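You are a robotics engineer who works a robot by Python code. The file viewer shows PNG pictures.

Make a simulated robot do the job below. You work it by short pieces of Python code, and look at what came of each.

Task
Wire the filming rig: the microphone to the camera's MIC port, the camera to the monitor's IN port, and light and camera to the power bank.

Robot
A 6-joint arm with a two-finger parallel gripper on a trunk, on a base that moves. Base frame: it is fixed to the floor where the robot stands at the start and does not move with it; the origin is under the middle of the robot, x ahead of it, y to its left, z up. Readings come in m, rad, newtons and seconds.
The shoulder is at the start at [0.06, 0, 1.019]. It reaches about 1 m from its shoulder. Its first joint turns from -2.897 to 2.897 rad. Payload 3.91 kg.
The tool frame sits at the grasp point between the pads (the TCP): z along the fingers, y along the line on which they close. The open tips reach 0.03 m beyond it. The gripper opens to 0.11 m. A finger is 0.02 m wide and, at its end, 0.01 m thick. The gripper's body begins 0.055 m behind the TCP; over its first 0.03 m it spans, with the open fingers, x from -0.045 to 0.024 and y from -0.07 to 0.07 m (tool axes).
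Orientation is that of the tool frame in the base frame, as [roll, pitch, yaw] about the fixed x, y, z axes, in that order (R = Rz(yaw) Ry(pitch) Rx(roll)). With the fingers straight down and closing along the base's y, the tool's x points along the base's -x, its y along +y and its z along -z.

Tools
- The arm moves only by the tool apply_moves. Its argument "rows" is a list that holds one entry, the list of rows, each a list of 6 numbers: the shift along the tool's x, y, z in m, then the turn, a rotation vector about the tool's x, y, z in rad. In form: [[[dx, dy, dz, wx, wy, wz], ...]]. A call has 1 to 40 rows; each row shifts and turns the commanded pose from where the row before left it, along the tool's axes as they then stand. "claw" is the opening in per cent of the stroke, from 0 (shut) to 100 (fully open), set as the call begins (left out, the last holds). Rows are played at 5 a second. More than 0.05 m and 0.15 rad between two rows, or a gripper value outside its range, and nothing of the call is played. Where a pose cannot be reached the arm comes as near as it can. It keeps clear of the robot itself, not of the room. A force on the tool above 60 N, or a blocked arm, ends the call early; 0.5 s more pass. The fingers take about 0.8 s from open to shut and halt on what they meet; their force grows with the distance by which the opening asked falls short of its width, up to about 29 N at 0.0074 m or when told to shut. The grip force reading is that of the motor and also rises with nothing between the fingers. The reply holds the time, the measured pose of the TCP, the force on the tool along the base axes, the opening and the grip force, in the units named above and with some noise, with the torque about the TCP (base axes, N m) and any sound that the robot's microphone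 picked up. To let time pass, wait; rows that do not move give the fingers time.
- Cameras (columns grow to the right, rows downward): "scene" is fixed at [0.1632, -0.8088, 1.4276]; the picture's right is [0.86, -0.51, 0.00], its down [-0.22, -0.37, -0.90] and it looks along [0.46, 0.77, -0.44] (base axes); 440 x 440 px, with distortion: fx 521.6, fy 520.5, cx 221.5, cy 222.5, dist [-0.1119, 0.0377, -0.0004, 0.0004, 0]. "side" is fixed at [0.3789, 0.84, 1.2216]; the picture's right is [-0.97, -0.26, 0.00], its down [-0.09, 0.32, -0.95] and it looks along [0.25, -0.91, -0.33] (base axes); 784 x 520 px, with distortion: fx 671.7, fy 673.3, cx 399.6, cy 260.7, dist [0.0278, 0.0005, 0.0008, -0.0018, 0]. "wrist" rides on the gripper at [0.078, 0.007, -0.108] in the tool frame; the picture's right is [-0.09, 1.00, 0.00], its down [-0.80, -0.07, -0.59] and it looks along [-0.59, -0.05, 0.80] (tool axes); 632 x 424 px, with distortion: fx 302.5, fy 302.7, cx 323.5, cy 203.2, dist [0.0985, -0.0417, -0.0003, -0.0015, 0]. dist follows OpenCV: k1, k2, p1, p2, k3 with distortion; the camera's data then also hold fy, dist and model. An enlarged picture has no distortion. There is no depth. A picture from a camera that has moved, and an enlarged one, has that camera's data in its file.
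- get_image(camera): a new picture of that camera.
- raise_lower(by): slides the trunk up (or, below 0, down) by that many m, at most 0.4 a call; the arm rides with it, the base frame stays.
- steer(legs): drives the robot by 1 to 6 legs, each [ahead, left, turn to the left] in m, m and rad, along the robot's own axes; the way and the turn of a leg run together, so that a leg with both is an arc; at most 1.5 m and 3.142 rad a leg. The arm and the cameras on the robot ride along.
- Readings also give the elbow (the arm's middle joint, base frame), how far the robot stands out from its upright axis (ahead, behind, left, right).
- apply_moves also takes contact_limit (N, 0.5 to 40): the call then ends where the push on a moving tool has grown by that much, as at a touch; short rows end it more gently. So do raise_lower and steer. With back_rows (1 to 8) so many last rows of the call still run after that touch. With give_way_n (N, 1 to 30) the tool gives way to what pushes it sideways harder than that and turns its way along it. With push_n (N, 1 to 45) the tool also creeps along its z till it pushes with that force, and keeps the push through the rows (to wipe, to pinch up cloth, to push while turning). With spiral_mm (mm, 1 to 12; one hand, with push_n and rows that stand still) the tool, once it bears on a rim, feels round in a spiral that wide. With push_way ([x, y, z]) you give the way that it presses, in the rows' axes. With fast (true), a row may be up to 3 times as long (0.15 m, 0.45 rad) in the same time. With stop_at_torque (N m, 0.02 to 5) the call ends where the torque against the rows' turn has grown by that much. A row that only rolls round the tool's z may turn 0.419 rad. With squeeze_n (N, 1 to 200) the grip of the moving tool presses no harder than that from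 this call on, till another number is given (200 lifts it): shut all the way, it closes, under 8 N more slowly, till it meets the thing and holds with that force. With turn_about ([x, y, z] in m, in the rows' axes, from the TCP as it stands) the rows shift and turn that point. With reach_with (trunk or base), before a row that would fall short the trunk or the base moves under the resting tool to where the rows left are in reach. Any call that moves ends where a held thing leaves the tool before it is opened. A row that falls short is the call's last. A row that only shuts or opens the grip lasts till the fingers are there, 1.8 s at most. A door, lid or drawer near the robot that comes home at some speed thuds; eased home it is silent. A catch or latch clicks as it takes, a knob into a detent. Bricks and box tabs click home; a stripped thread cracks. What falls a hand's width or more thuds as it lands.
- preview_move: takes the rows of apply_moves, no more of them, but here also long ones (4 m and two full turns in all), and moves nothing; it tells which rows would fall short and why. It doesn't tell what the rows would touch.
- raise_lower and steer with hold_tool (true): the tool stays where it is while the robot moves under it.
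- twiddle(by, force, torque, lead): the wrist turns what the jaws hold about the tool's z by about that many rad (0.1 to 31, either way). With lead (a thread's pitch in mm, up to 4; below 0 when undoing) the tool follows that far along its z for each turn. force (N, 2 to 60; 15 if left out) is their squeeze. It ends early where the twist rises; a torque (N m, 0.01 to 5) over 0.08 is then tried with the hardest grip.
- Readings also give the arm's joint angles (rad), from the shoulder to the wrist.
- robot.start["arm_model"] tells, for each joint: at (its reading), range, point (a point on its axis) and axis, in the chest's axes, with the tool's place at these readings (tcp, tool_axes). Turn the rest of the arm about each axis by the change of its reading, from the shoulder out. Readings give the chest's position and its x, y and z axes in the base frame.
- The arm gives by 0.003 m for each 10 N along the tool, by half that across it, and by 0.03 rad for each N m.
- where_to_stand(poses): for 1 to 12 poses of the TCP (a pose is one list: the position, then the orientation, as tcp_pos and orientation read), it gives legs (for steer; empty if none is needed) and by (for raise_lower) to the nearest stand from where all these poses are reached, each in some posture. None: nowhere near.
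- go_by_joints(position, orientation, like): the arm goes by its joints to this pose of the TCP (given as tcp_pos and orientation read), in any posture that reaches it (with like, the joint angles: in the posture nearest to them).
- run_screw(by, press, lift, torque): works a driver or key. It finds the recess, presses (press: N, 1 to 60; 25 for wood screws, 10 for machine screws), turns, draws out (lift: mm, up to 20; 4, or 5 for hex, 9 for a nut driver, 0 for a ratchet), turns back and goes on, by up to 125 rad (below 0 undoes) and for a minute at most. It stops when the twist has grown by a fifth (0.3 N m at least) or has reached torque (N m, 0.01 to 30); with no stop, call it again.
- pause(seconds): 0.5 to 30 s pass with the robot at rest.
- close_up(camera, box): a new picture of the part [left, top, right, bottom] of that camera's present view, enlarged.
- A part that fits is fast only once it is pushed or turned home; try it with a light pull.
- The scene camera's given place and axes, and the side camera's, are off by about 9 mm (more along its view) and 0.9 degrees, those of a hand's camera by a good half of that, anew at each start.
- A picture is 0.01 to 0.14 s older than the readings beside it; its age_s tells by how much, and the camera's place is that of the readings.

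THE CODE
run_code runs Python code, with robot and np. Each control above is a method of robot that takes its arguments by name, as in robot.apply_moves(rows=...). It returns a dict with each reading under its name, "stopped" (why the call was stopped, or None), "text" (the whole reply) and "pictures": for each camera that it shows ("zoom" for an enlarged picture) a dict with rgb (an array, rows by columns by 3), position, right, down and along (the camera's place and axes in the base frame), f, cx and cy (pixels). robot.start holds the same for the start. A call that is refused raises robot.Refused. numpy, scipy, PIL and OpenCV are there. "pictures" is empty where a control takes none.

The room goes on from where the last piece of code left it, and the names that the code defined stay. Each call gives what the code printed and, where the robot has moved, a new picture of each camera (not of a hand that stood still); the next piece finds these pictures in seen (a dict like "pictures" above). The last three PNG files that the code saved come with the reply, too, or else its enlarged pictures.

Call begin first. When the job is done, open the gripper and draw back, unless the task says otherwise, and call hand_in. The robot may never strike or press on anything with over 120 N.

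Request:
begin()

```text
The code runs in /workdir/runs/start0.
clock: 0.0
tcp_pos: [0.187, -0.4305, 1.0923]
orientation: [-3.14, 0.0, -3.14]
ft_force: [0.3, 0.3, -1.4]
ft_torque: [-0.02, 0.02, -0.02]
width: 0.11
finger_force: 0.1
joint angles: [1.138, 0.367, 0.0, 1.461, 0.0, 1.314, -1.138]
elbow: [0.1026, -0.0977, 1.4381]
trunk travel left (down, up): [-0.434, 0.106]
robot x, y, heading: [0.0018, -0.0017, 0.005]
stands out: [0.295, 0.28, 0.28, 0.501]
chest position: [-0.0012, -0.0006, 1.0183]
chest axes: [[1.0, 0.0, 0.0], [0.0, 1.0, 0.0012], [0.0, -0.0012, 1.0]]
at 0 s; pictures: scene, wrist, side
```

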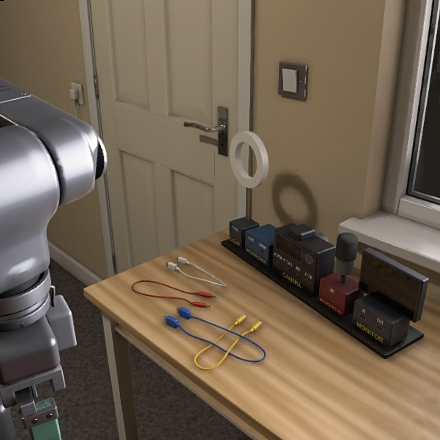

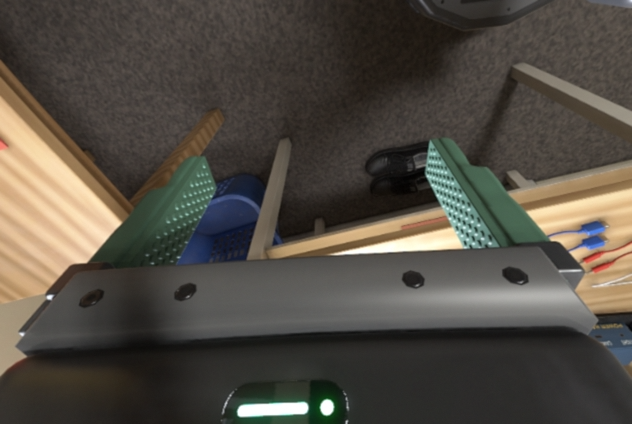

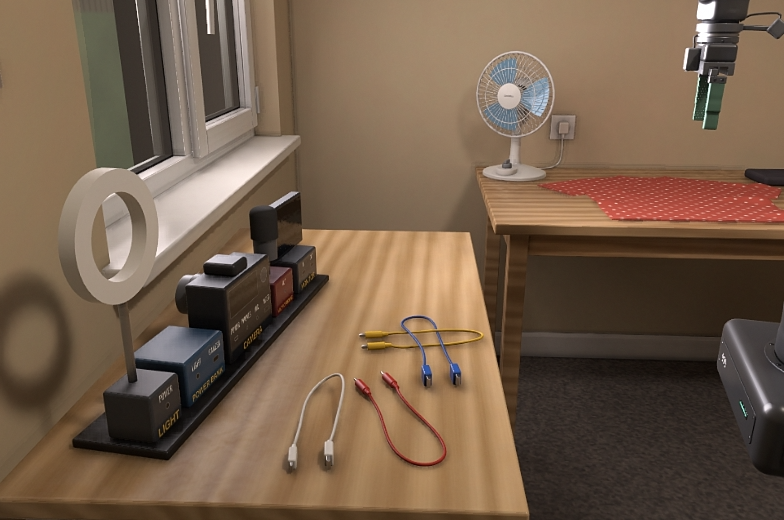

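```python
import json
print({k:v for k,v in robot.start.items() if k not in('pictures','text')})
for k,p in robot.start['pictures'].items():
    print(k,{a:b for a,b in p.items() if a!='rgb'})
r=robot.close_up(camera='scene',box=[215,200,335,320])
r=robot.close_up(camera='scene',box=[310,240,430,360])
r=robot.close_up(camera='scene',box=[125,240,275,390])
print(r['text'])
print({a:b for a,b in r['pictures']['zoom'].items() if a!='rgb'}, r['pictures']['zoom']['rgb'].shape)
```

```text
{'stopped': None, 'clock': 0.0, 'tcp_pos': [0.187, -0.4305, 1.0923], 'orientation': [-3.14, 0.0, -3.14], 'ft_force': [0.3, 0.3, -1.4], 'ft_torque': [-0.02, 0.02, -0.02], 'width': 0.11, 'finger_force': 0.1, 'joint angles': [1.138, 0.367, 0.0, 1.461, 0.0, 1.314, -1.138], 'elbow': [0.1026, -0.0977, 1.4381], 'trunk travel left (down, up)': [-0.434, 0.106], 'robot x, y, heading': [0.0018, -0.0017, 0.005], 'stands out': [0.295, 0.28, 0.28, 0.501], 'chest position': [-0.0012, -0.0006, 1.0183], 'chest axes': [[1.0, 0.0, 0.0], [0.0, 1.0, 0.0012], [0.0, -0.0012, 1.0]], 'arm_model': {'at': [1.13865, 0.36652, 0.0, 1.46102, -0.00035, 1.31371, -1.13848], 'range': [[-2.86234, 2.86234], [-1.46608, 2.05949], [0.0, 0.0], [0.03491, 2.6529], [-2.86234, 2.86234], [-2.00713, 2.00713], [-3.00197, 3.00197]], 'point': [[0.06, 0.001, -0.1799], [0.06, 0.0012, 0.0001], [0.0794, -0.0406, 0.1206], [0.105, -0.0958, 0.4196], [0.1464, -0.1855, 0.3421], [0.1864, -0.4279, 0.2802], [0.1864, -0.428, 0.2102]], 'axis': [[0.0, -0.0012, -1.0], [0.9081, 0.4188, -0.0005], [0.0, 0.0, 0.0], [0.9081, 0.4188, -0.0005], [0.4051, -0.8786, -0.2529], [0.908, 0.4189, -0.0009], [-0.0002, -0.0017, -1.0]], 'slides': [False, False, False, False, False, False, False], 'tcp': [0.1864, -0.4282, 0.0752], 'tool_axes': [[-1.0, 0.0002, 0.0002], [0.0002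, 1.0, -0.0017], [-0.0002, -0.0017, -1.0]]}}
scene {'position': array([ 0.1632, -0.8088,  1.4276]), 'right': array([ 0.8592, -0.5117,  0.    ]), 'down': array([-0.2228, -0.3741, -0.9002]), 'along': array([ 0.4606,  0.7734, -0.4355]), 'f': 521.6, 'cx': 221.5, 'cy': 222.5, 'fy': 520.5, 'dist': array([-0.1119,  0.0377, -0.0004,  0.0004,  0.    ]), 'model': 'radial', 'age_s': 0.052}
wrist {'position': array([ 0.1091, -0.424 ,  1.1999]), 'right': array([0.0875, 0.9962, 0.0028]), 'down': array([ 0.8015, -0.0721,  0.5936]), 'along': array([ 0.5915, -0.0497, -0.8047]), 'f': 302.5, 'cx': 323.5, 'cy': 203.2, 'fy': 302.7, 'dist': array([ 0.0985, -0.0417, -0.0003, -0.0015,  0.    ]), 'model': 'radial', 'age_s': 0.034}
side {'position': array([0.3789, 0.84  , 1.2216]), 'right': array([-0.9653, -0.261 ,  0.    ]), 'down': array([-0.0852,  0.3153, -0.9452]), 'along': array([ 0.2467, -0.9124, -0.3266]), 'f': 671.7, 'cx': 399.6, 'cy': 260.7, 'fy': 673.3, 'dist': array([ 0.0278,  0.0005,  0.0008, -0.0018,  0.    ]), 'model': 'radial', 'age_s': 0.039}
2.88 times; it has an f, cx and cy of its own
{'position': array([ 0.1632, -0.8088,  1.4276]), 'right': array([ 0.8592, -0.5117,  0.    ]), 'down': array([-0.2228, -0.3741, -0.9002]), 'along': array([ 0.4606,  0.7734, -0.4355]), 'f': 1500.2, 'cx': 283.0, 'cy': -50.6, 'age_s': 0.052} (440, 440, 3)
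at 0 s; pictures: 002_zoom.png, 003_zoom.png, 004_zoom.png
```

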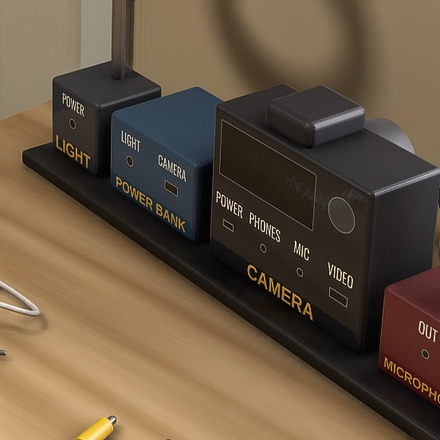

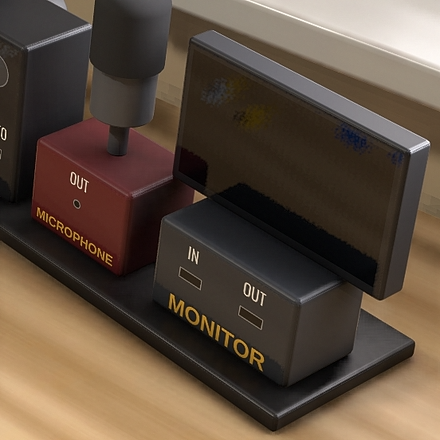

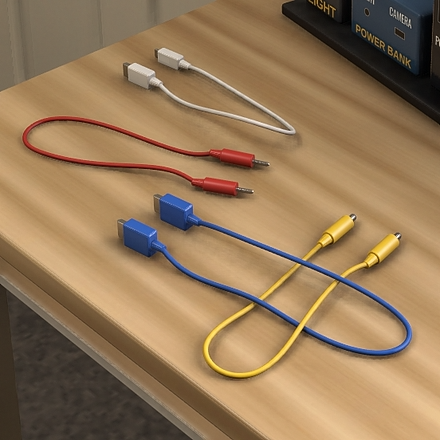

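```python
r=robot.close_up(camera='side',box=[270,360,420,480])
r=robot.close_up(camera='side',box=[345,300,495,400])
r=robot.close_up(camera='side',box=[70,230,340,470])
```

```text
at 0 s; pictures: 005_zoom.png, 006_zoom.png, 007_zoom.png
```

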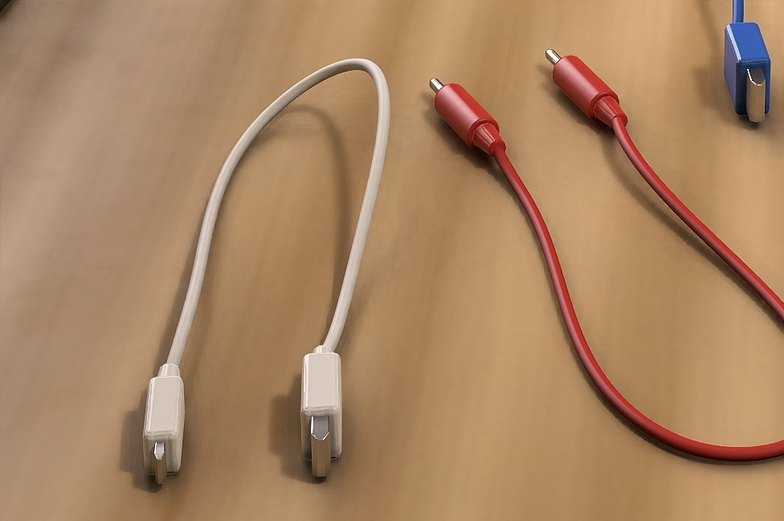

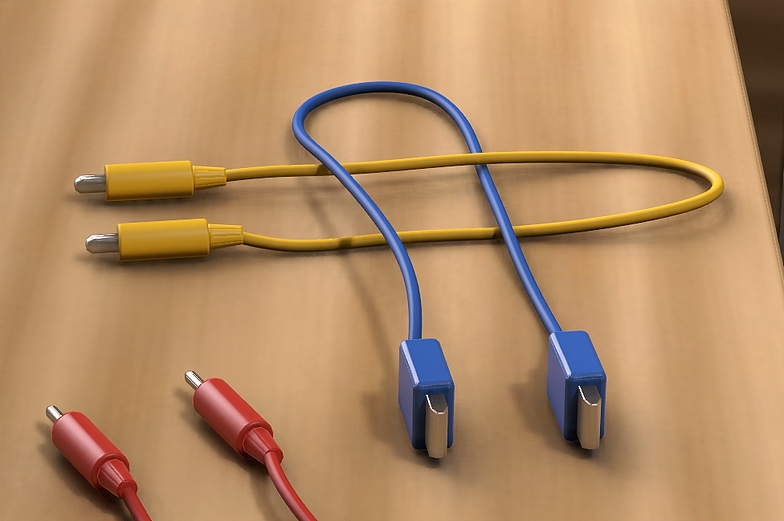

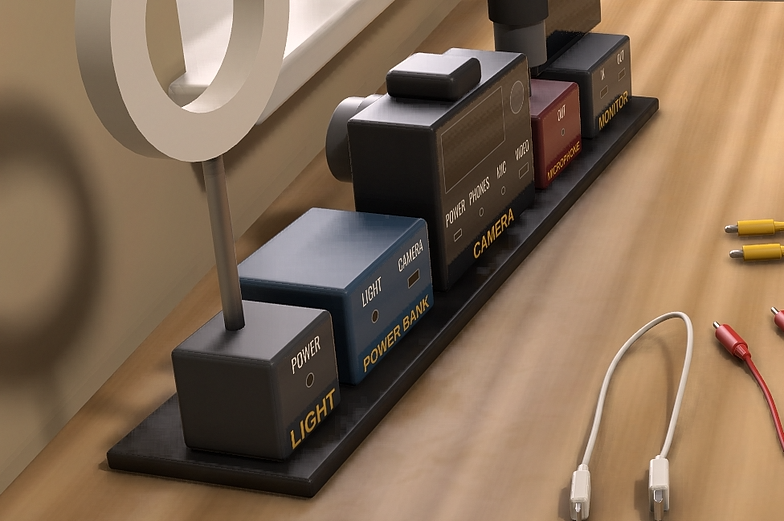

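```python
import cv2, numpy as np
from scipy.spatial.transform import Rotation as Rot
from PIL import Image, ImageDraw
np.set_printoptions(precision=4,suppress=True,linewidth=160)
def ray(p,u,v):
    K=np.array([[p['f'],0,p['cx']],[0,p.get('fy',p['f']),p['cy']],[0,0,1.]])
    d=p.get('dist',None)
    if d is None: d=np.zeros(5)
    xy=cv2.undistortPoints(np.array([[[u,v]]],float),K,np.array(d,float))[0,0]
    w=xy[0]*np.array(p['right'])+xy[1]*np.array(p['down'])+np.array(p['along'])
    return np.array(p['position'],float),w/np.linalg.norm(w)
def proj(p,X):
    X=np.atleast_2d(X)-np.array(p['position'])
    c=np.stack([X@p['right'],X@p['down'],X@p['along']],1)
    K=np.array([[p['f'],0,p['cx']],[0,p.get('fy',p['f']),p['cy']],[0,0,1.]])
    d=p.get('dist',None)
    if d is None: d=np.zeros(5)
    return cv2.projectPoints(c,np.zeros(3),np.zeros(3),K,np.array(d,float))[0][:,0]
def tri(rays):
    A=np.zeros((3,3));b=np.zeros(3)
    for o,d in rays:
        M=np.eye(3)-np.outer(d,d);A+=M;b+=M@o
    X=np.linalg.solve(A,b)
    return X,[round(float(np.linalg.norm(np.cross(X-o,d))),4) for o,d in rays]
def onz(p,u,v,z):
    o,d=ray(p,u,v);return o+d*(z-o[2])/d[2]
def Z(cam,box):
    return robot.close_up(camera=cam,box=box)['pictures']['zoom']
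s1=Z('scene',[215,200,335,320]);s2=Z('scene',[310,240,430,360]);s3=Z('scene',[125,240,275,390])
d1=Z('side',[270,360,420,480]);d2=Z('side',[345,300,495,400]);d3=Z('side',[70,230,340,470])
pts={'Lpow':((s1,72,124),(d3,309,380)),'PBl':((s1,129,161),(d3,375,316)),'PBc':((s1,171,189),(d3,413,279)),
'Cpow':((s1,228,227),(d3,458,235)),'Cph':((s1,263,248),(d3,481,212)),'Cmic':((s1,300,272),(d3,503,191)),'Cvid':((s1,338,297),(d3,523,171)),
'Mic':((s1,425,354),(d3,563,132)),'Min':((s2,190,278),(d3,603,91)),'Mout':((s2,251,317),(d3,621,75)),
'wA':((s3,126,70),(d1,320,455)),'wC':((s3,157,54),(d1,160,470)),
'r1':((s3,269,165),(d1,433,81)),'r2':((s3,252,192),(d1,549,52)),
'y1':((s3,354,216),(d2,88,244)),'y2':((s3,399,236),(d2,77,184)),
'b1':((s3,155,204),(d2,437,436)),'b2':((s3,120,229),(d2,590,426))}
P0={}
for k,v in pts.items():
    X,e=tri([ray(*a) for a in v]);P0[k]=X;print(k,X,e)
```

```text
Lpow [0.8268 0.2348 0.7968] [0.0016, 0.0016]
PBl [0.8291 0.1633 0.7982] [0.0014, 0.0014]
PBc [0.8315 0.115  0.7981] [0.0014, 0.0014]
Cpow [0.8338 0.0523 0.7989] [0.0016, 0.0016]
Cph [0.8354 0.0171 0.8   ] [0.0011, 0.0011]
Cmic [ 0.837  -0.019   0.8002] [0.0009, 0.0009]
Cvid [ 0.8386 -0.0545  0.8006] [0.001, 0.001]
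Mic [ 0.8413 -0.1307  0.8017] [0.001, 0.001]
Min [ 0.8457 -0.2212  0.8029] [0.0015, 0.0015]
Mout [ 0.8479 -0.2647  0.8027] [0.0007, 0.0007]
wA [0.6258 0.2404 0.7579] [0.0022, 0.0022]
wC [0.6637 0.255  0.756 ] [0.0017, 0.0017]
r1 [0.6595 0.0481 0.7587] [0.0014, 0.0014]
r2 [0.6287 0.0216 0.7598] [0.0016, 0.0016]
y1 [ 0.679  -0.0447  0.7606] [0.0011, 0.0011]
y2 [ 0.6943 -0.082   0.7607] [0.0006, 0.0006]
b1 [0.5555 0.0417 0.7627] [0.0023, 0.0023]
b2 [0.5184 0.0262 0.7631] [0.0032, 0.0032]
at 0 s; pictures: 011_zoom.png, 012_zoom.png, 013_zoom.png
```

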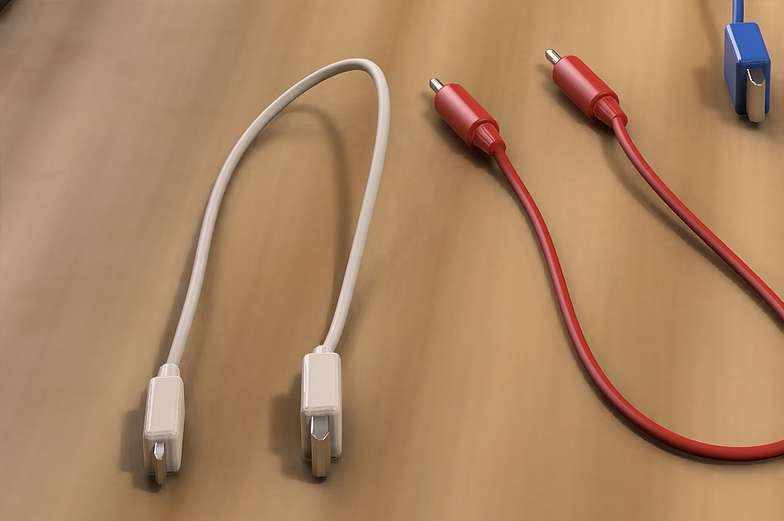

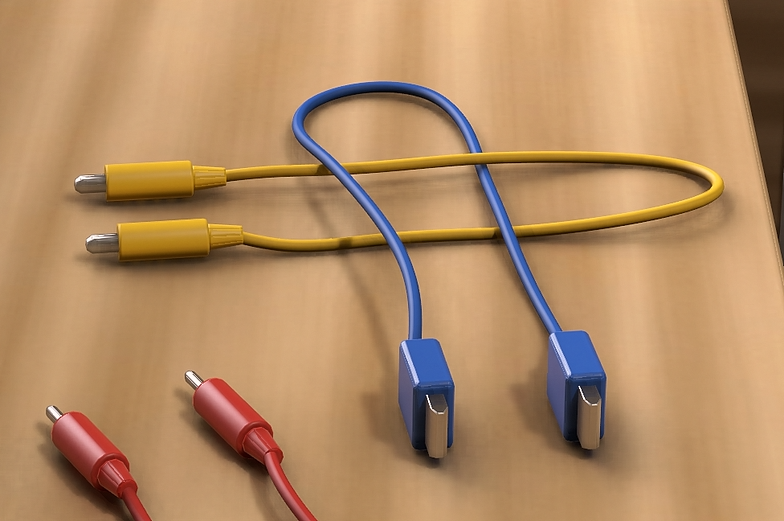

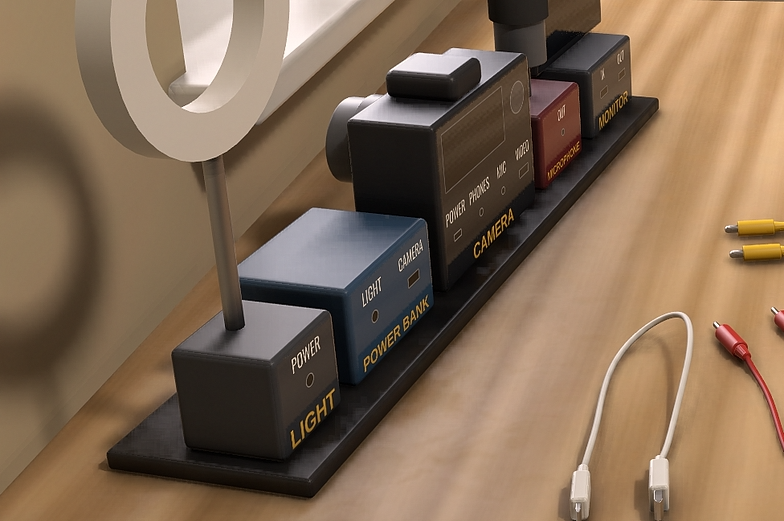

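```python
AM=robot.start['arm_model']
def Rof(o): return Rot.from_euler('xyz',o).as_matrix()
def RT(yaw,tilt,roll=0):
    # yaw about z; roll about the level forward axis; tilt of the fingers forward
    return (Rot.from_euler('z',yaw,degrees=True)*Rot.from_euler('x',roll,degrees=True)*Rot.from_euler('y',-tilt,degrees=True)).as_matrix()@np.diag([-1.,1,-1])
def eul(R): return Rot.from_matrix(R).as_euler('xyz').tolist()
S={'last':robot.start}
def upd(r):
    S['last']=r
    return r
def cur():
    r=S['last'];return np.array(r['tcp_pos']),Rof(r['orientation'])
def mkrows(p0,R0,p1,R1,step=0.04,rstep=0.12,n=None):
    rv=Rot.from_matrix(R0.T@R1).as_rotvec()
    if n is None: n=max(1,int(np.ceil(max(np.linalg.norm(p1-p0)/step,np.linalg.norm(rv)/rstep))))
    rows=[];R=R0.copy()
    for i in range(n):
        d=R.T@((p1-p0)/n)
        rows.append([float(a) for a in list(d)+list(rv/n)])
        R=R@Rot.from_rotvec(rv/n).as_matrix()
    return rows
def fk(q):
    T=np.eye(4);Ts=[]
    for i in range(7):
        a=np.array(AM['axis'][i]);p=np.array(AM['point'][i])
        if np.linalg.norm(a)>0:
            R=Rot.from_rotvec(a/np.linalg.norm(a)*(q[i]-AM['at'][i])).as_matrix()
            M=np.eye(4);M[:3,:3]=R;M[:3,3]=p-R@p;T=T@M
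        Ts.append(T[:3,:3]@p+T[:3,3])
    return T[:3,:3]@np.array(AM['tcp'])+T[:3,3],T[:3,:3]@np.array(AM['tool_axes']).T,Ts
from scipy.optimize import least_squares
def ik(p,R,cz,q0):
    idx=[0,1,3,4,5,6]
    def f(x):
        q=np.zeros(7);q[idx]=x
        a,b,_=fk(q)
        return np.r_[a+[0,0,cz]-p,0.3*Rot.from_matrix(b.T@R).as_rotvec()]
    s=least_squares(f,np.array(q0)[idx]);q=np.zeros(7);q[idx]=s.x
    return q,np.linalg.norm(s.fun),np.linalg.svd(s.jac)[1][-1]
q0=[0,0.6,0,1.3,0,1.0,0]
for cz in(1.018,0.85,0.72):
  print('cz',cz)
  for p,yaw,t in [((0.79,0.23,0.82),2,30),((0.79,0,0.82),2,30),((0.8,-0.22,0.82),2,30),((0.62,0.21,0.78),90,30),((0.55,0.02,0.78),90,30),((0.64,0.05,0.78),-40,30),((0.66,-0.06,0.78),10,30),((0.6,0,1.05),0,0)]:
    print(p,yaw,t,*ik(np.array(p),RT(yaw,t),cz,q0))
p0,R0=cur()
print(robot.preview_move(rows=[mkrows(p0,R0,np.array([0.55,-0.05,1.08]),RT(0,0))])['text'])
```

```text
cz 1.018
(0.79, 0.23, 0.82) 2 30 [-0.4344  1.1951  0.      0.9803 -0.4057  0.5124  0.7092] 1.7775031173699292e-12 0.06878415809756928
(0.79, 0, 0.82) 2 30 [-0.0959  1.118   0.      1.1024 -0.0758  0.3993  0.1233] 3.6896113973025794e-15 0.06337108953084412
(0.8, -0.22, 0.82) 2 30 [ 0.2456  1.2008  0.      0.8438  0.2476  0.6052 -0.449 ] 1.685150980006039e-12 0.10165061204928848
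(0.62, 0.21, 0.78) 90 30 [-0.2744  1.0841  0.      1.202   0.7072  0.8366 -1.7765] 3.6534475138184898e-09 0.1275518924822607
(0.55, 0.02, 0.78) 90 30 [ 0.0697  0.9991  0.      1.4458  0.7095  0.8746 -2.1548] 5.828617371542602e-10 0.13603210684046876
(0.64, 0.05, 0.78) -40 30 [-0.2591  1.046   0.      1.6488 -1.2972  0.4374  2.1587] 1.7160124662447944e-08 0.04652589499253945
(0.66, -0.06, 0.78) 10 30 [ 0.0478  1.0113  0.      1.4386  0.562   0.2105 -0.7449] 2.6219428670535292e-09 0.039248973070100286
(0.6, 0, 1.05) 0 0 [-0.118   0.6038  0.      1.2405  0.0013  1.2972  0.1175] 1.1345138451111857e-08 0.14640375006403472
cz 0.85
(0.79, 0.23, 0.82) 2 30 [-0.4384  0.9763  0.      0.8861 -0.2732  0.8096  0.5455] 8.787819001765219e-14 0.10065157264432179
(0.79, 0, 0.82) 2 30 [-0.0958  0.8828  0.      1.0275 -0.0451  0.7089  0.0875] 3.5888803514257814e-13 0.10453712106495268
(0.8, -0.22, 0.82) 2 30 [ 0.2445  0.9897  0.      0.7771  0.1818  0.8766 -0.3601] 2.197200601960709e-09 0.11598780583428171
(0.62, 0.21, 0.78) 90 30 [-0.2827  0.804   0.      1.1923  0.5825  1.0649 -1.556 ] 3.1091024754727446e-13 0.14821882507160924
(0.55, 0.02, 0.78) 90 30 [ 0.0602  0.6763  0.      1.4366  0.584   1.1366 -1.9116] 9.956556765509275e-09 0.16333256837756344
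(0.64, 0.05, 0.78) -40 30 [-0.3182  0.7299  0.      1.5771 -0.7393  0.6808  1.5668] 4.529739822143477e-11 0.0831897925601481
(0.66, -0.06, 0.78) 10 30 [ 0.0316  0.6985  0.      1.4625  0.2273  0.4767 -0.3813] 1.8115454053214868e-09 0.07567551939529815
(0.6, 0, 1.05) 0 0 [-0.1176  0.526   0.      0.8847  0.0013  1.7308  0.1176] 2.2068558908405274e-10 0.13036001593444063
cz 0.72
(0.79, 0.23, 0.82) 2 30 [-0.4394  0.8916  0.      0.667  -0.221   1.1047  0.4561] 1.2286996352164056e-12 0.09659673939110641
(0.79, 0, 0.82) 2 30 [-0.0956  0.7794  0.      0.8356 -0.0347  1.004   0.0717] 3.339512963449527e-12 0.11266778903375717
(0.8, -0.22, 0.82) 2 30 [ 0.2442  0.9108  0.      0.5665  0.1519  1.1621 -0.3036] 8.623196233235702e-09 0.0970381736074135
(0.62, 0.21, 0.78) 90 30 [-0.2861  0.6565  0.      1.0591  0.5219  1.3028 -1.3944] 2.8851137986194627e-14 0.14504113836600896
(0.55, 0.02, 0.78) 90 30 [ 0.0569  0.5014  0.      1.3018  0.5326  1.3984 -1.7375] 8.253309497960714e-13 0.16498515733659538
(0.64, 0.05, 0.78) -40 30 [-0.3324  0.5583  0.      1.4084 -0.5485  0.9622  1.3015] 4.1191448856113785e-13 0.1165350064286359
(0.66, -0.06, 0.78) 10 30 [ 0.03    0.5269  0.      1.3322  0.1474  0.7734 -0.2831] 3.830567450003138e-13 0.11115272418109261
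(0.6, 0, 1.05) 0 0 [-0.1173  0.6148  0.      0.3778  0.0015  2.1489  0.1179] 5.150602017029243e-10 0.08358031185139898
every row is in reach
at 0 s; pictures: scene, wrist, side
```

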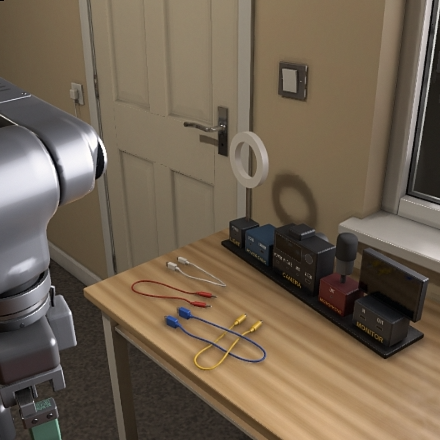

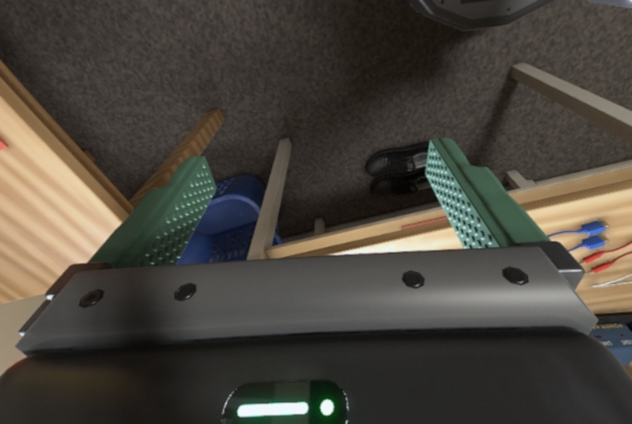

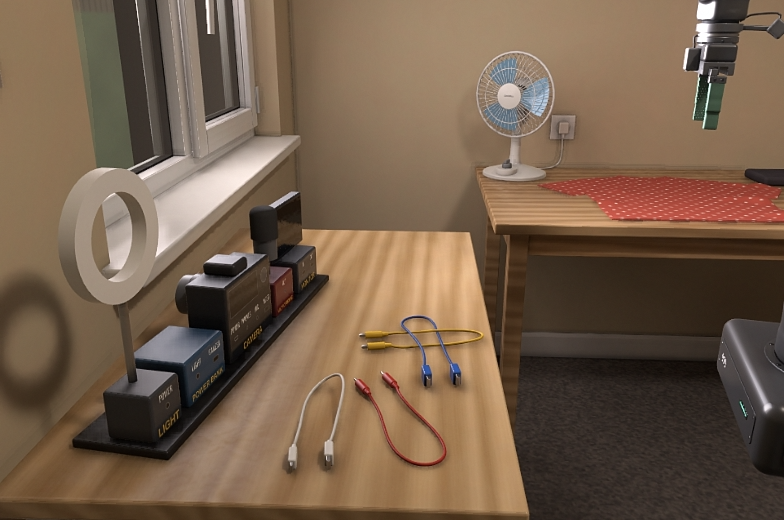

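```python
def brief(r):
    print('t',r['clock'],'p',r['tcp_pos'],'o',r['orientation'],'F',r['ft_force'],'w',r['width'],'g',r['finger_force'],'stop',r['stopped'])
p0,R0=cur()
r=upd(robot.apply_moves(rows=[mkrows(p0,R0,np.array([0.58,-0.05,1.12]),RT(0,0),step=0.035)]))
print(r['text'])
r=upd(robot.raise_lower(by=-0.2))
print(r['text'])
```

```text
clock: 4.3
tcp_pos: [0.5798, -0.0503, 1.1203]
orientation: [-3.14, -0.002, -3.14]
ft_force: [-0.2, 0.2, -1.2]
ft_torque: [0.03, 0.01, 0.02]
width: 0.11
finger_force: 0.0
joint angles: [-0.028, 0.508, 0.0, 1.18, 0.0, 1.454, 0.028]
elbow: [0.2256, 0.0037, 1.4173]
joints allow a turn about the tool's z of: [2.967, -2.967]
trunk travel left (down, up): [-0.434, 0.106]
robot x, y, heading: [0.0018, -0.0017, 0.005]
stands out: [0.625, 0.28, 0.28, 0.28]
chest position: [0.0005, 0.0006, 1.0182]
chest axes: [[1.0, 0.0, -0.0011], [0.0, 1.0, 0.0], [0.0011, 0.0, 1.0]]
clock: 7.2
tcp_pos: [0.5797, -0.0513, 0.9205]
orientation: [-3.14, -0.002, -3.14]
ft_force: [0.7, -0.9, -0.7]
ft_torque: [-0.01, 0.0, -0.01]
width: 0.11
finger_force: 0.1
joint angles: [-0.028, 0.51, 0.0, 1.18, 0.0, 1.452, 0.028]
elbow: [0.2296, 0.0041, 1.2208]
trunk travel left (down, up): [-0.234, 0.306]
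robot x, y, heading: [0.0018, -0.0017, 0.005]
stands out: [0.625, 0.28, 0.28, 0.28]
chest position: [0.0009, -0.001, 0.8195]
chest axes: [[1.0, 0.0, -0.0011], [0.0, 1.0, 0.0], [0.0011, 0.0, 1.0]]
at 7 s; pictures: scene, wrist, side
```

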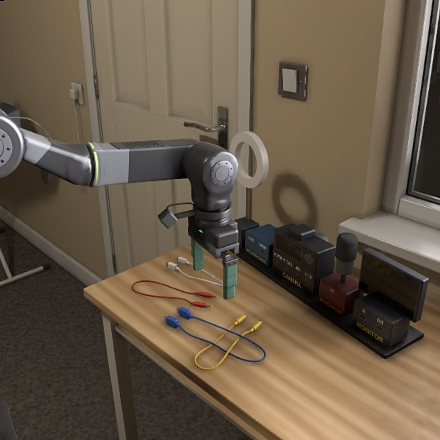

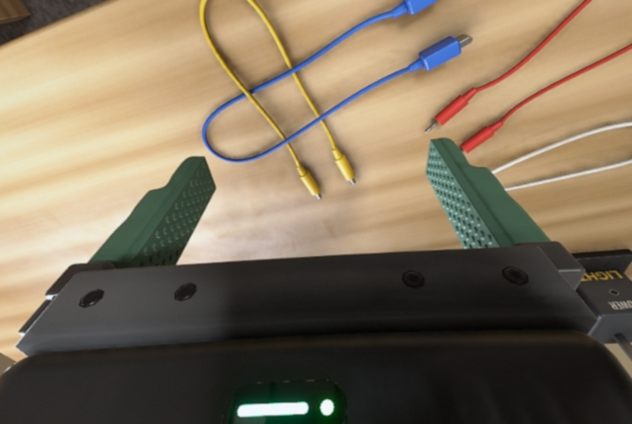

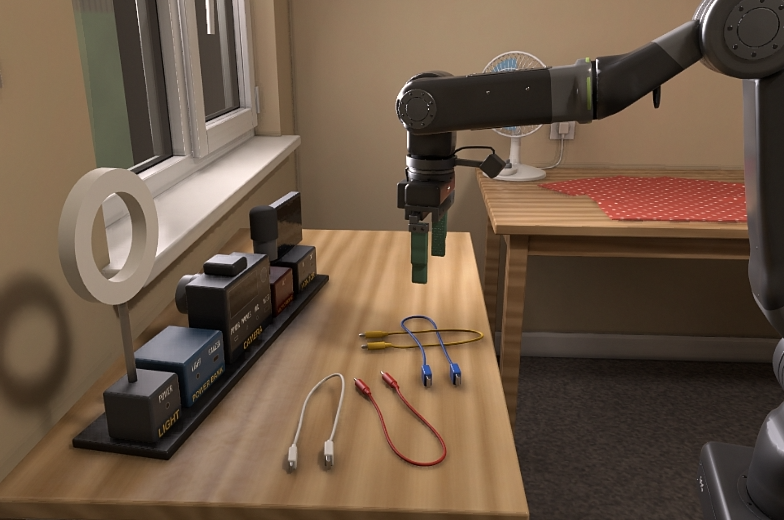

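```python
a=Z('side',[380,130,540,300])
b=Z('wrist',[380,0,500,80])
c=Z('wrist',[180,40,390,210])
print(S['last'].keys())
print({k:v for k,v in seen['wrist'].items() if k!='rgb'})
print({k:v for k,v in b.items() if k!='rgb'},b['rgb'].shape)
```

```text
dict_keys(['stopped', 'text', 'clock', 'tcp_pos', 'orientation', 'ft_force', 'ft_torque', 'width', 'finger_force', 'joint angles', 'elbow', 'trunk travel left (down, up)', 'robot x, y, heading', 'stands out', 'chest position', 'chest axes', 'pictures'])
{'position': array([ 0.5006, -0.0445,  1.0297]), 'right': array([0.0871, 0.9962, 0.0015]), 'down': array([ 0.8016, -0.071 ,  0.5937]), 'along': array([ 0.5915, -0.0505, -0.8047]), 'f': 302.5, 'cx': 323.5, 'cy': 203.2, 'fy': 302.7, 'dist': array([ 0.0985, -0.0417, -0.0003, -0.0015,  0.    ]), 'model': 'radial', 'age_s': 0.053}
{'position': array([ 0.5006, -0.0445,  1.0297]), 'right': array([0.0871, 0.9962, 0.0015]), 'down': array([ 0.8016, -0.071 ,  0.5937]), 'along': array([ 0.5915, -0.0505, -0.8047]), 'f': 1650.3, 'cx': -298.7, 'cy': 1069.4, 'age_s': 0.053} (421, 632, 3)
at 7 s; pictures: 019_zoom.png, 020_zoom.png, 021_zoom.png
```

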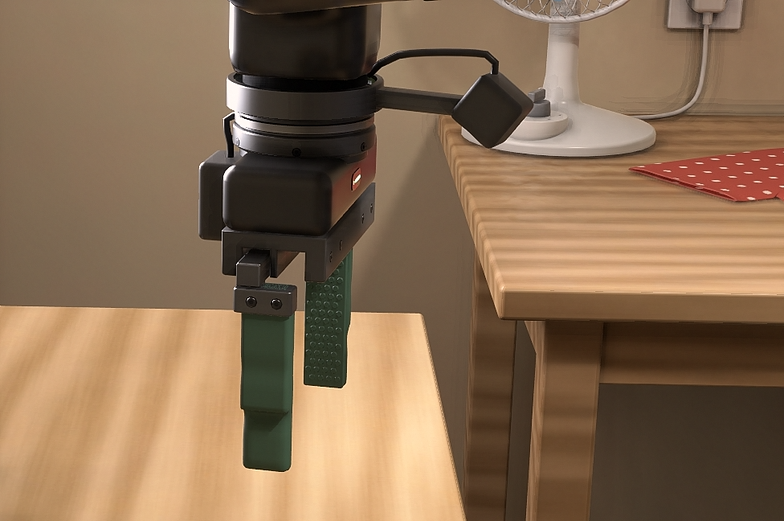

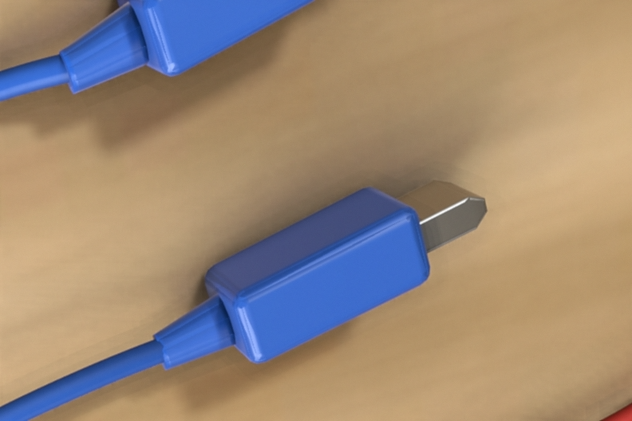

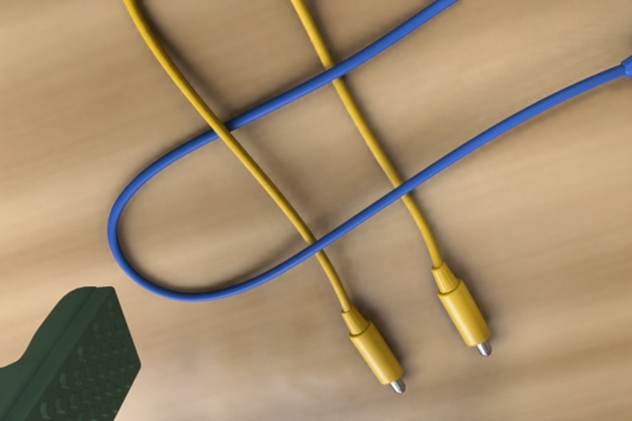

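```python
def goto(p,R=None,step=0.035,rstep=0.12,show=True,n=None,**kw):
    p0,R0=cur()
    if R is None: R=R0
    rows=mkrows(p0,R0,np.array(p,float),R,step,rstep,n)
    r=upd(robot.apply_moves(rows=[rows],**kw))
    if show: brief(r)
    return r
def settle(t=0.5):
    return upd(robot.pause(seconds=t))
def zoomat(cam,X,half=None,ref=None,zoom=4.):
    # enlarged picture centred on the 3D point X
    if ref is None: ref=robot.get_image(camera=cam)['pictures'][cam]
    H,W=ref['rgb'].shape[:2]
    u,v=proj(ref,X)[0]
    hw,hh=W/zoom/2,H/zoom/2
    u=min(max(u,hw),W-hw);v=min(max(v,hh),H-hh)
    r=robot.close_up(camera=cam,box=[int(round(u-hw)),int(round(v-hh)),int(round(u+hw)),int(round(v+hh))])
    z=r['pictures']['zoom'];z['tcp']=cur();z['cam']=cam
    return z
r=goto([0.73,-0.04,0.86],RT(2,30))
for i in range(4):
    r=robot.get_image(camera='wrist');print(r.keys(), r['pictures']['wrist']['position'],r['pictures']['wrist']['along'],r.get('tcp_pos'))
for i in range(4):
    brief(settle())
z=zoomat('wrist',(P0['Cmic']+P0['Cvid'])/2)
```

```text
t 8.7 p [0.7267, -0.0381, 0.8641] o [3.135, 0.523, -3.116] F [-0.3, -0.4, -0.5] w 0.11 g 0.0 stop None
dict_keys(['stopped', 'text', 'taken', 'pictures']) [ 0.6049 -0.034   0.9194] [ 0.9155 -0.0243 -0.4016] None
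dict_keys(['stopped', 'text', 'taken', 'pictures']) [ 0.6049 -0.034   0.9194] [ 0.9155 -0.0243 -0.4016] None
dict_keys(['stopped', 'text', 'taken', 'pictures']) [ 0.6049 -0.034   0.9194] [ 0.9155 -0.0243 -0.4016] None
dict_keys(['stopped', 'text', 'taken', 'pictures']) [ 0.6049 -0.034   0.9194] [ 0.9155 -0.0243 -0.4016] None
t 9.2 p [0.7265, -0.0383, 0.8638] o [3.135, 0.525, -3.115] F [-0.1, -0.5, 0.8] w 0.11 g 0.0 stop None
t 9.7 p [0.7266, -0.0383, 0.8638] o [3.135, 0.525, -3.115] F [0.7, -0.3, 0.0] w 0.11 g 0.1 stop None
t 10.2 p [0.7266, -0.0383, 0.8638] o [3.135, 0.525, -3.115] F [-0.1, 0.0, 0.9] w 0.11 g 0.0 stop None
t 10.7 p [0.7266, -0.0383, 0.8638] o [3.135, 0.525, -3.115] F [0.6, 0.3, -0.1] w 0.11 g 0.1 stop None
at 11 s; pictures: scene, wrist, side, 032_zoom.png
```

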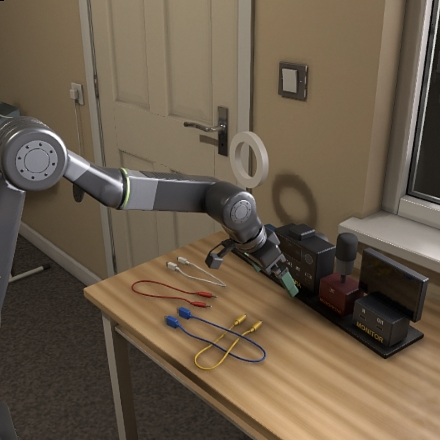

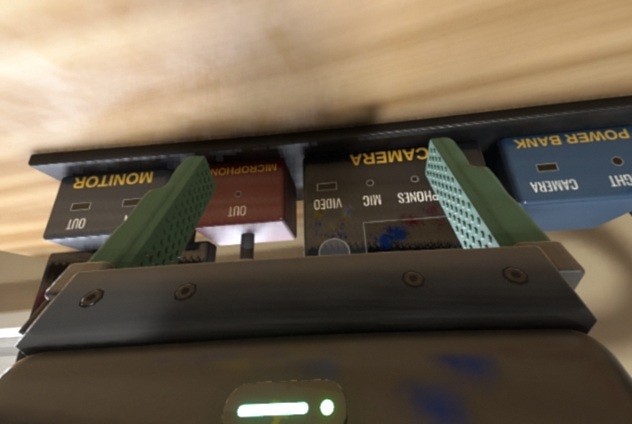

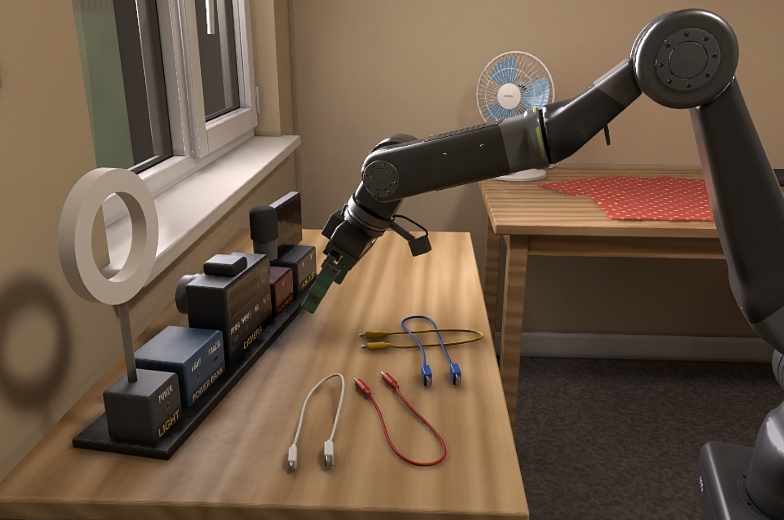

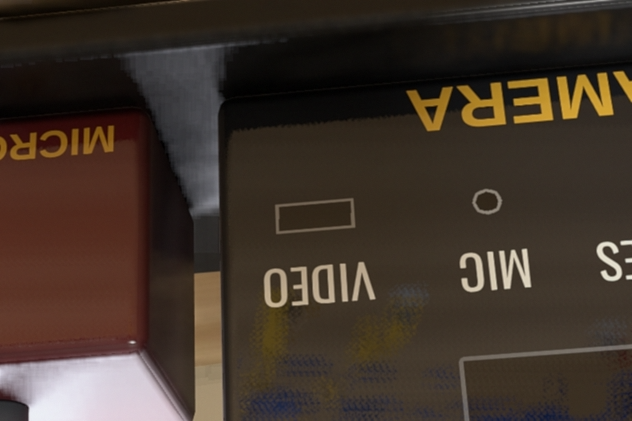

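```python
for i in range(3):
    r=goto([0.73,-0.04,0.86],RT(2,30)); brief(settle())
print(eul(RT(2,30)))
r=goto([0.73,0.0,0.86],RT(2,30)); brief(settle())
r=goto([0.73,0.0,0.86],RT(2,30)); brief(settle())
r=upd(robot.apply_moves(rows=[[[0]*6]*2]));brief(r)
r=upd(robot.apply_moves(rows=[[[0]*6]*2]));brief(r)
print(r['text'])
```

```text
t 11.5 p [0.7322, -0.0398, 0.8581] o [-3.137, 0.519, -3.103] F [-0.3, -0.3, -0.3] w 0.11 g 0.0 stop None
t 12.0 p [0.7322, -0.0397, 0.8581] o [-3.139, 0.519, -3.103] F [0.9, 0.2, -0.3] w 0.11 g 0.0 stop None
t 12.6 p [0.7304, -0.0422, 0.8592] o [3.14, 0.53, -3.115] F [-0.3, -0.6, -0.1] w 0.11 g 0.0 stop None
t 13.1 p [0.7301, -0.0425, 0.859] o [-3.141, 0.53, -3.113] F [-0.4, 0.4, 0.9] w 0.11 g 0.1 stop None
t 13.7 p [0.7303, -0.04, 0.8603] o [3.134, 0.523, -3.108] F [-0.7, -0.1, 0.6] w 0.11 g 0.0 stop None
t 14.2 p [0.7302, -0.04, 0.8604] o [3.137, 0.521, -3.108] F [-0.2, -1.3, -0.3] w 0.11 g 0.0 stop None
[-3.141592653589793, 0.5235987755982987, -3.106686068549907]
t 15.0 p [0.7282, 0.0006, 0.8582] o [-3.132, 0.524, -3.099] F [0.3, 0.6, -0.4] w 0.11 g 0.0 stop None
t 15.5 p [0.7282, 0.0004, 0.8581] o [-3.134, 0.524, -3.099] F [0.6, 0.1, 0.7] w 0.11 g 0.1 stop None
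t 16.2 p [0.7312, -0.0018, 0.8605] o [-3.141, 0.523, -3.106] F [-0.2, -0.1, -0.1] w 0.11 g 0.1 stop None
t 16.7 p [0.7311, -0.0018, 0.8606] o [-3.139, 0.523, -3.106] F [-0.6, -0.3, -0.6] w 0.11 g 0.1 stop None
t 17.1 p [0.7312, -0.0018, 0.8606] o [-3.139, 0.523, -3.106] F [-0.4, -0.9, 0.1] w 0.11 g 0.2 stop None
t 17.6 p [0.7312, -0.0018, 0.8605] o [-3.139, 0.523, -3.106] F [-0.4, -0.5, 0.2] w 0.11 g 0.0 stop None
clock: 17.6
tcp_pos: [0.7312, -0.0018, 0.8605]
orientation: [-3.139, 0.523, -3.106]
ft_force: [-0.4, -0.5, 0.2]
mean force: [-0.19, 0.28, -0.2]
ft_torque: [0.01, 0.0, -0.01]
width: 0.11
finger_force: 0.0
joint angles: [-0.106, 0.677, 0.0, 1.178, -0.051, 0.759, 0.098]
elbow: [0.2882, 0.0272, 1.1848]
joints allow a turn about the tool's z of: [2.793, -2.967]
trunk travel left (down, up): [-0.234, 0.306]
robot x, y, heading: [0.0018, -0.0017, 0.005]
stands out: [0.757, 0.28, 0.28, 0.28]
chest position: [0.0012, -0.0009, 0.8194]
chest axes: [[1.0, 0.0, -0.0015], [0.0, 1.0, -0.0001], [0.0015, 0.0001, 1.0]]
at 18 s; pictures: scene, wrist, side
```

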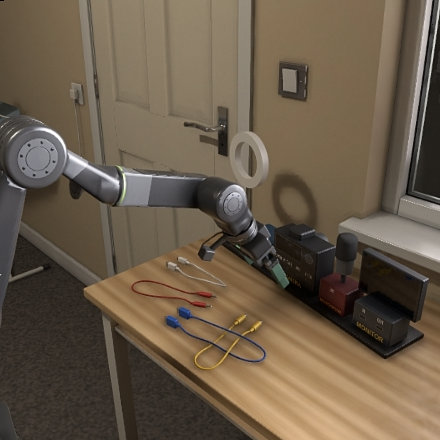

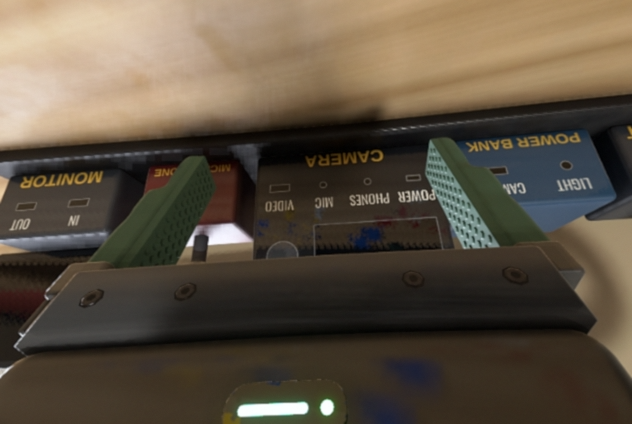

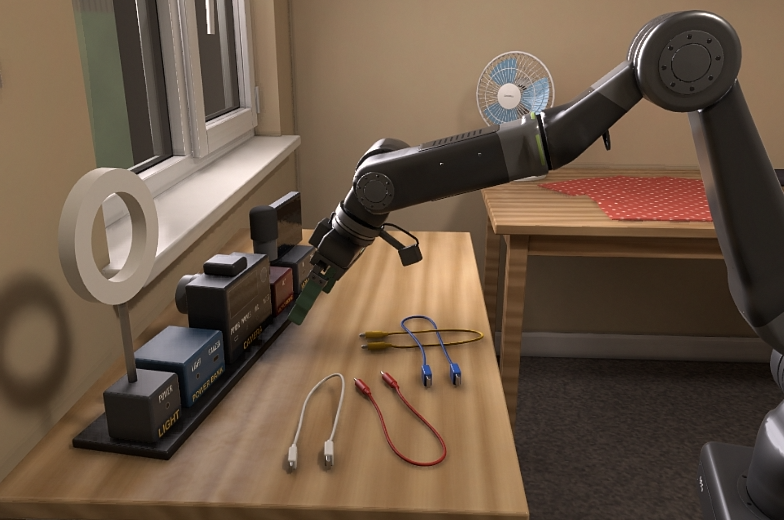

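```python
def rel(d,n=1,tail=0,show=False,**kw):
    p0,R0=cur()
    dd=R0.T@np.array(d,float)/n
    r=upd(robot.apply_moves(rows=[[list(map(float,dd))+[0,0,0]]*n+[[0]*6]*tail],**kw))
    if show: brief(r)
    return r
p00,R00=cur();acc=np.zeros(3)
for d,n in [((0,.001,0),1)]*4+[((0,-.001,0),1)]*4+[((0,0,.001),1)]*3+[((0,0,-.001),1)]*3+[((0,0.02,0),10),((0,-0.02,0),10),((0,0.02,0),1),((0,-0.02,0),1),((-0.02,0,0),10),((0.02,0,0),10)]:
    r=rel(d,n,tail=2);acc+=d
    p,R=cur();print(d,n,'err mm',(p-p00-acc)*1000,'rot',Rot.from_matrix(R@R00.T).as_rotvec())
```

```text
(0, 0.001, 0) 1 err mm [2.7 1.7 1.3] rot [0. 0. 0.]
(0, 0.001, 0) 1 err mm [ 0.3  1.6 -0.2] rot [0. 0. 0.]
(0, 0.001, 0) 1 err mm [1.5 1.4 2. ] rot [0. 0. 0.]
(0, 0.001, 0) 1 err mm [2.1 1.8 1.5] rot [0. 0. 0.]
(0, -0.001, 0) 1 err mm [0.5 1.8 0.3] rot [0. 0. 0.]
(0, -0.001, 0) 1 err mm [0.1 2.5 2. ] rot [0. 0. 0.]
(0, -0.001, 0) 1 err mm [1.2 2.3 1.8] rot [0. 0. 0.]
(0, -0.001, 0) 1 err mm [1.3 2.9 1.8] rot [0. 0. 0.]
(0, 0, 0.001) 1 err mm [0.5 1.4 1.5] rot [0. 0. 0.]
(0, 0, 0.001) 1 err mm [0.6 1.4 0.4] rot [0. 0. 0.]
(0, 0, 0.001) 1 err mm [2.  3.  1.5] rot [0. 0. 0.]
(0, 0, -0.001) 1 err mm [1.  2.5 1.7] rot [0. 0. 0.]
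(0, 0, -0.001) 1 err mm [1.2 2.2 1.2] rot [0. 0. 0.]
(0, 0, -0.001) 1 err mm [2.2 1.4 0.2] rot [0. 0. 0.]
(0, 0.02, 0) 10 err mm [1.  3.  2.4] rot [0. 0. 0.]
(0, -0.02, 0) 10 err mm [0.3 1.2 1.1] rot [0.0017 0.0001 0.001 ]
(0, 0.02, 0) 1 err mm [1.  1.6 3.5] rot [0. 0. 0.]
(0, -0.02, 0) 1 err mm [1.9 2.8 2.3] rot [0.0017 0.0001 0.001 ]
(-0.02, 0, 0) 10 err mm [2.4 2.9 2.4] rot [0. 0. 0.]
(0.02, 0, 0) 10 err mm [3.  2.1 1.4] rot [0. 0. 0.]
at 40 s; pictures: scene, wrist, side
```

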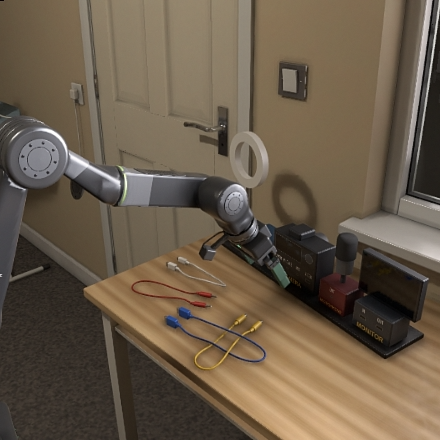

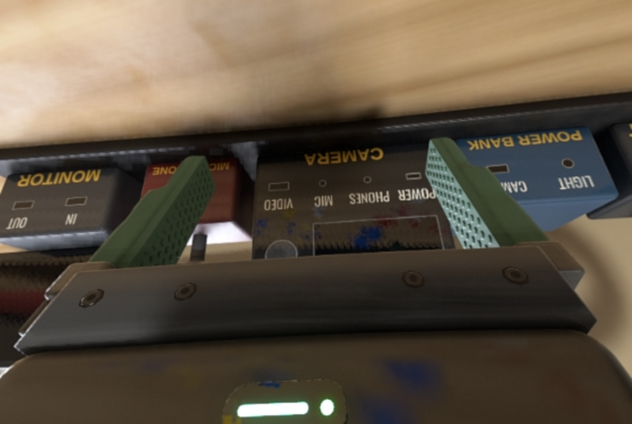

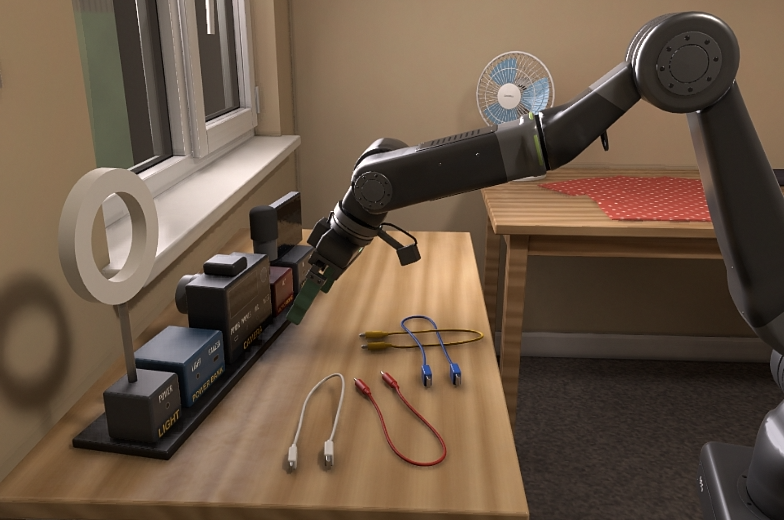

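```python
def gray(p): return cv2.cvtColor(np.ascontiguousarray(p['rgb']),cv2.COLOR_RGB2GRAY).astype(np.float32)
def match(img,tpl):
    m=cv2.matchTemplate(img,tpl,cv2.TM_CCOEFF_NORMED)
    _,s,_,(x,y)=cv2.minMaxLoc(m)
    dx=dy=0
    if 0<x<m.shape[1]-1: dx=0.5*(m[y,x-1]-m[y,x+1])/(m[y,x-1]-2*m[y,x]+m[y,x+1])
    if 0<y<m.shape[0]-1: dy=0.5*(m[y-1,x]-m[y+1,x])/(m[y-1,x]-2*m[y,x]+m[y+1,x])
    return np.array([x+dx,y+dy]),s
box=[250,140,408,246]
z0=Z('wrist',box);g0=gray(z0);tpl=g0[150:300,220:420]
X=P0['Cmic'];a0=proj(z0,X)[0]
for d in [(0,.0005,0),(0,-.0005,0)]*4:
    r=rel(d,1,tail=2);z=Z('wrist',box)
    m,s=match(gray(z),tpl)
    print(r['tcp_pos'],r['orientation'],'seen shift',m-[220,150],'pred',proj(z,X)[0]-a0,round(s,3))
```

```text
[0.7341, 0.0004, 0.862] [-3.139, 0.523, -3.106] seen shift [-0.202 -0.376] pred [-0.1075 -0.4437] 0.989
[0.7341, 0.0004, 0.862] [-3.139, 0.523, -3.106] seen shift [-0.155  -0.3123] pred [-0.0003 -0.3878] 0.993
[0.7331, 0.0016, 0.8607] [-3.139, 0.523, -3.106] seen shift [-5.6032  5.8865] pred [-0.1882  4.1244] 0.984
[0.7332, 0.0016, 0.8607] [-3.139, 0.523, -3.106] seen shift [-5.7058  5.631 ] pred [-0.4061  3.6492] 0.986
[0.7332, 0.0016, 0.8607] [-3.139, 0.523, -3.106] seen shift [-5.6814  5.7991] pred [-0.2899  4.0737] 0.987
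[0.7321, 0.0001, 0.8615] [-3.139, 0.523, -3.106] seen shift [-2.1837  5.2841] pred [-0.2501  5.7505] 0.989
[0.7321, 0.0001, 0.8615] [-3.139, 0.523, -3.106] seen shift [-2.8046  4.8628] pred [-0.7055  6.1437] 0.991
[0.7321, 0.0001, 0.8615] [-3.139, 0.523, -3.106] seen shift [-2.8055  4.888 ] pred [-0.7055  6.1437] 0.991
at 45 s; pictures: scene, wrist, side, 080_zoom.png, 082_zoom.png, 084_zoom.png
```

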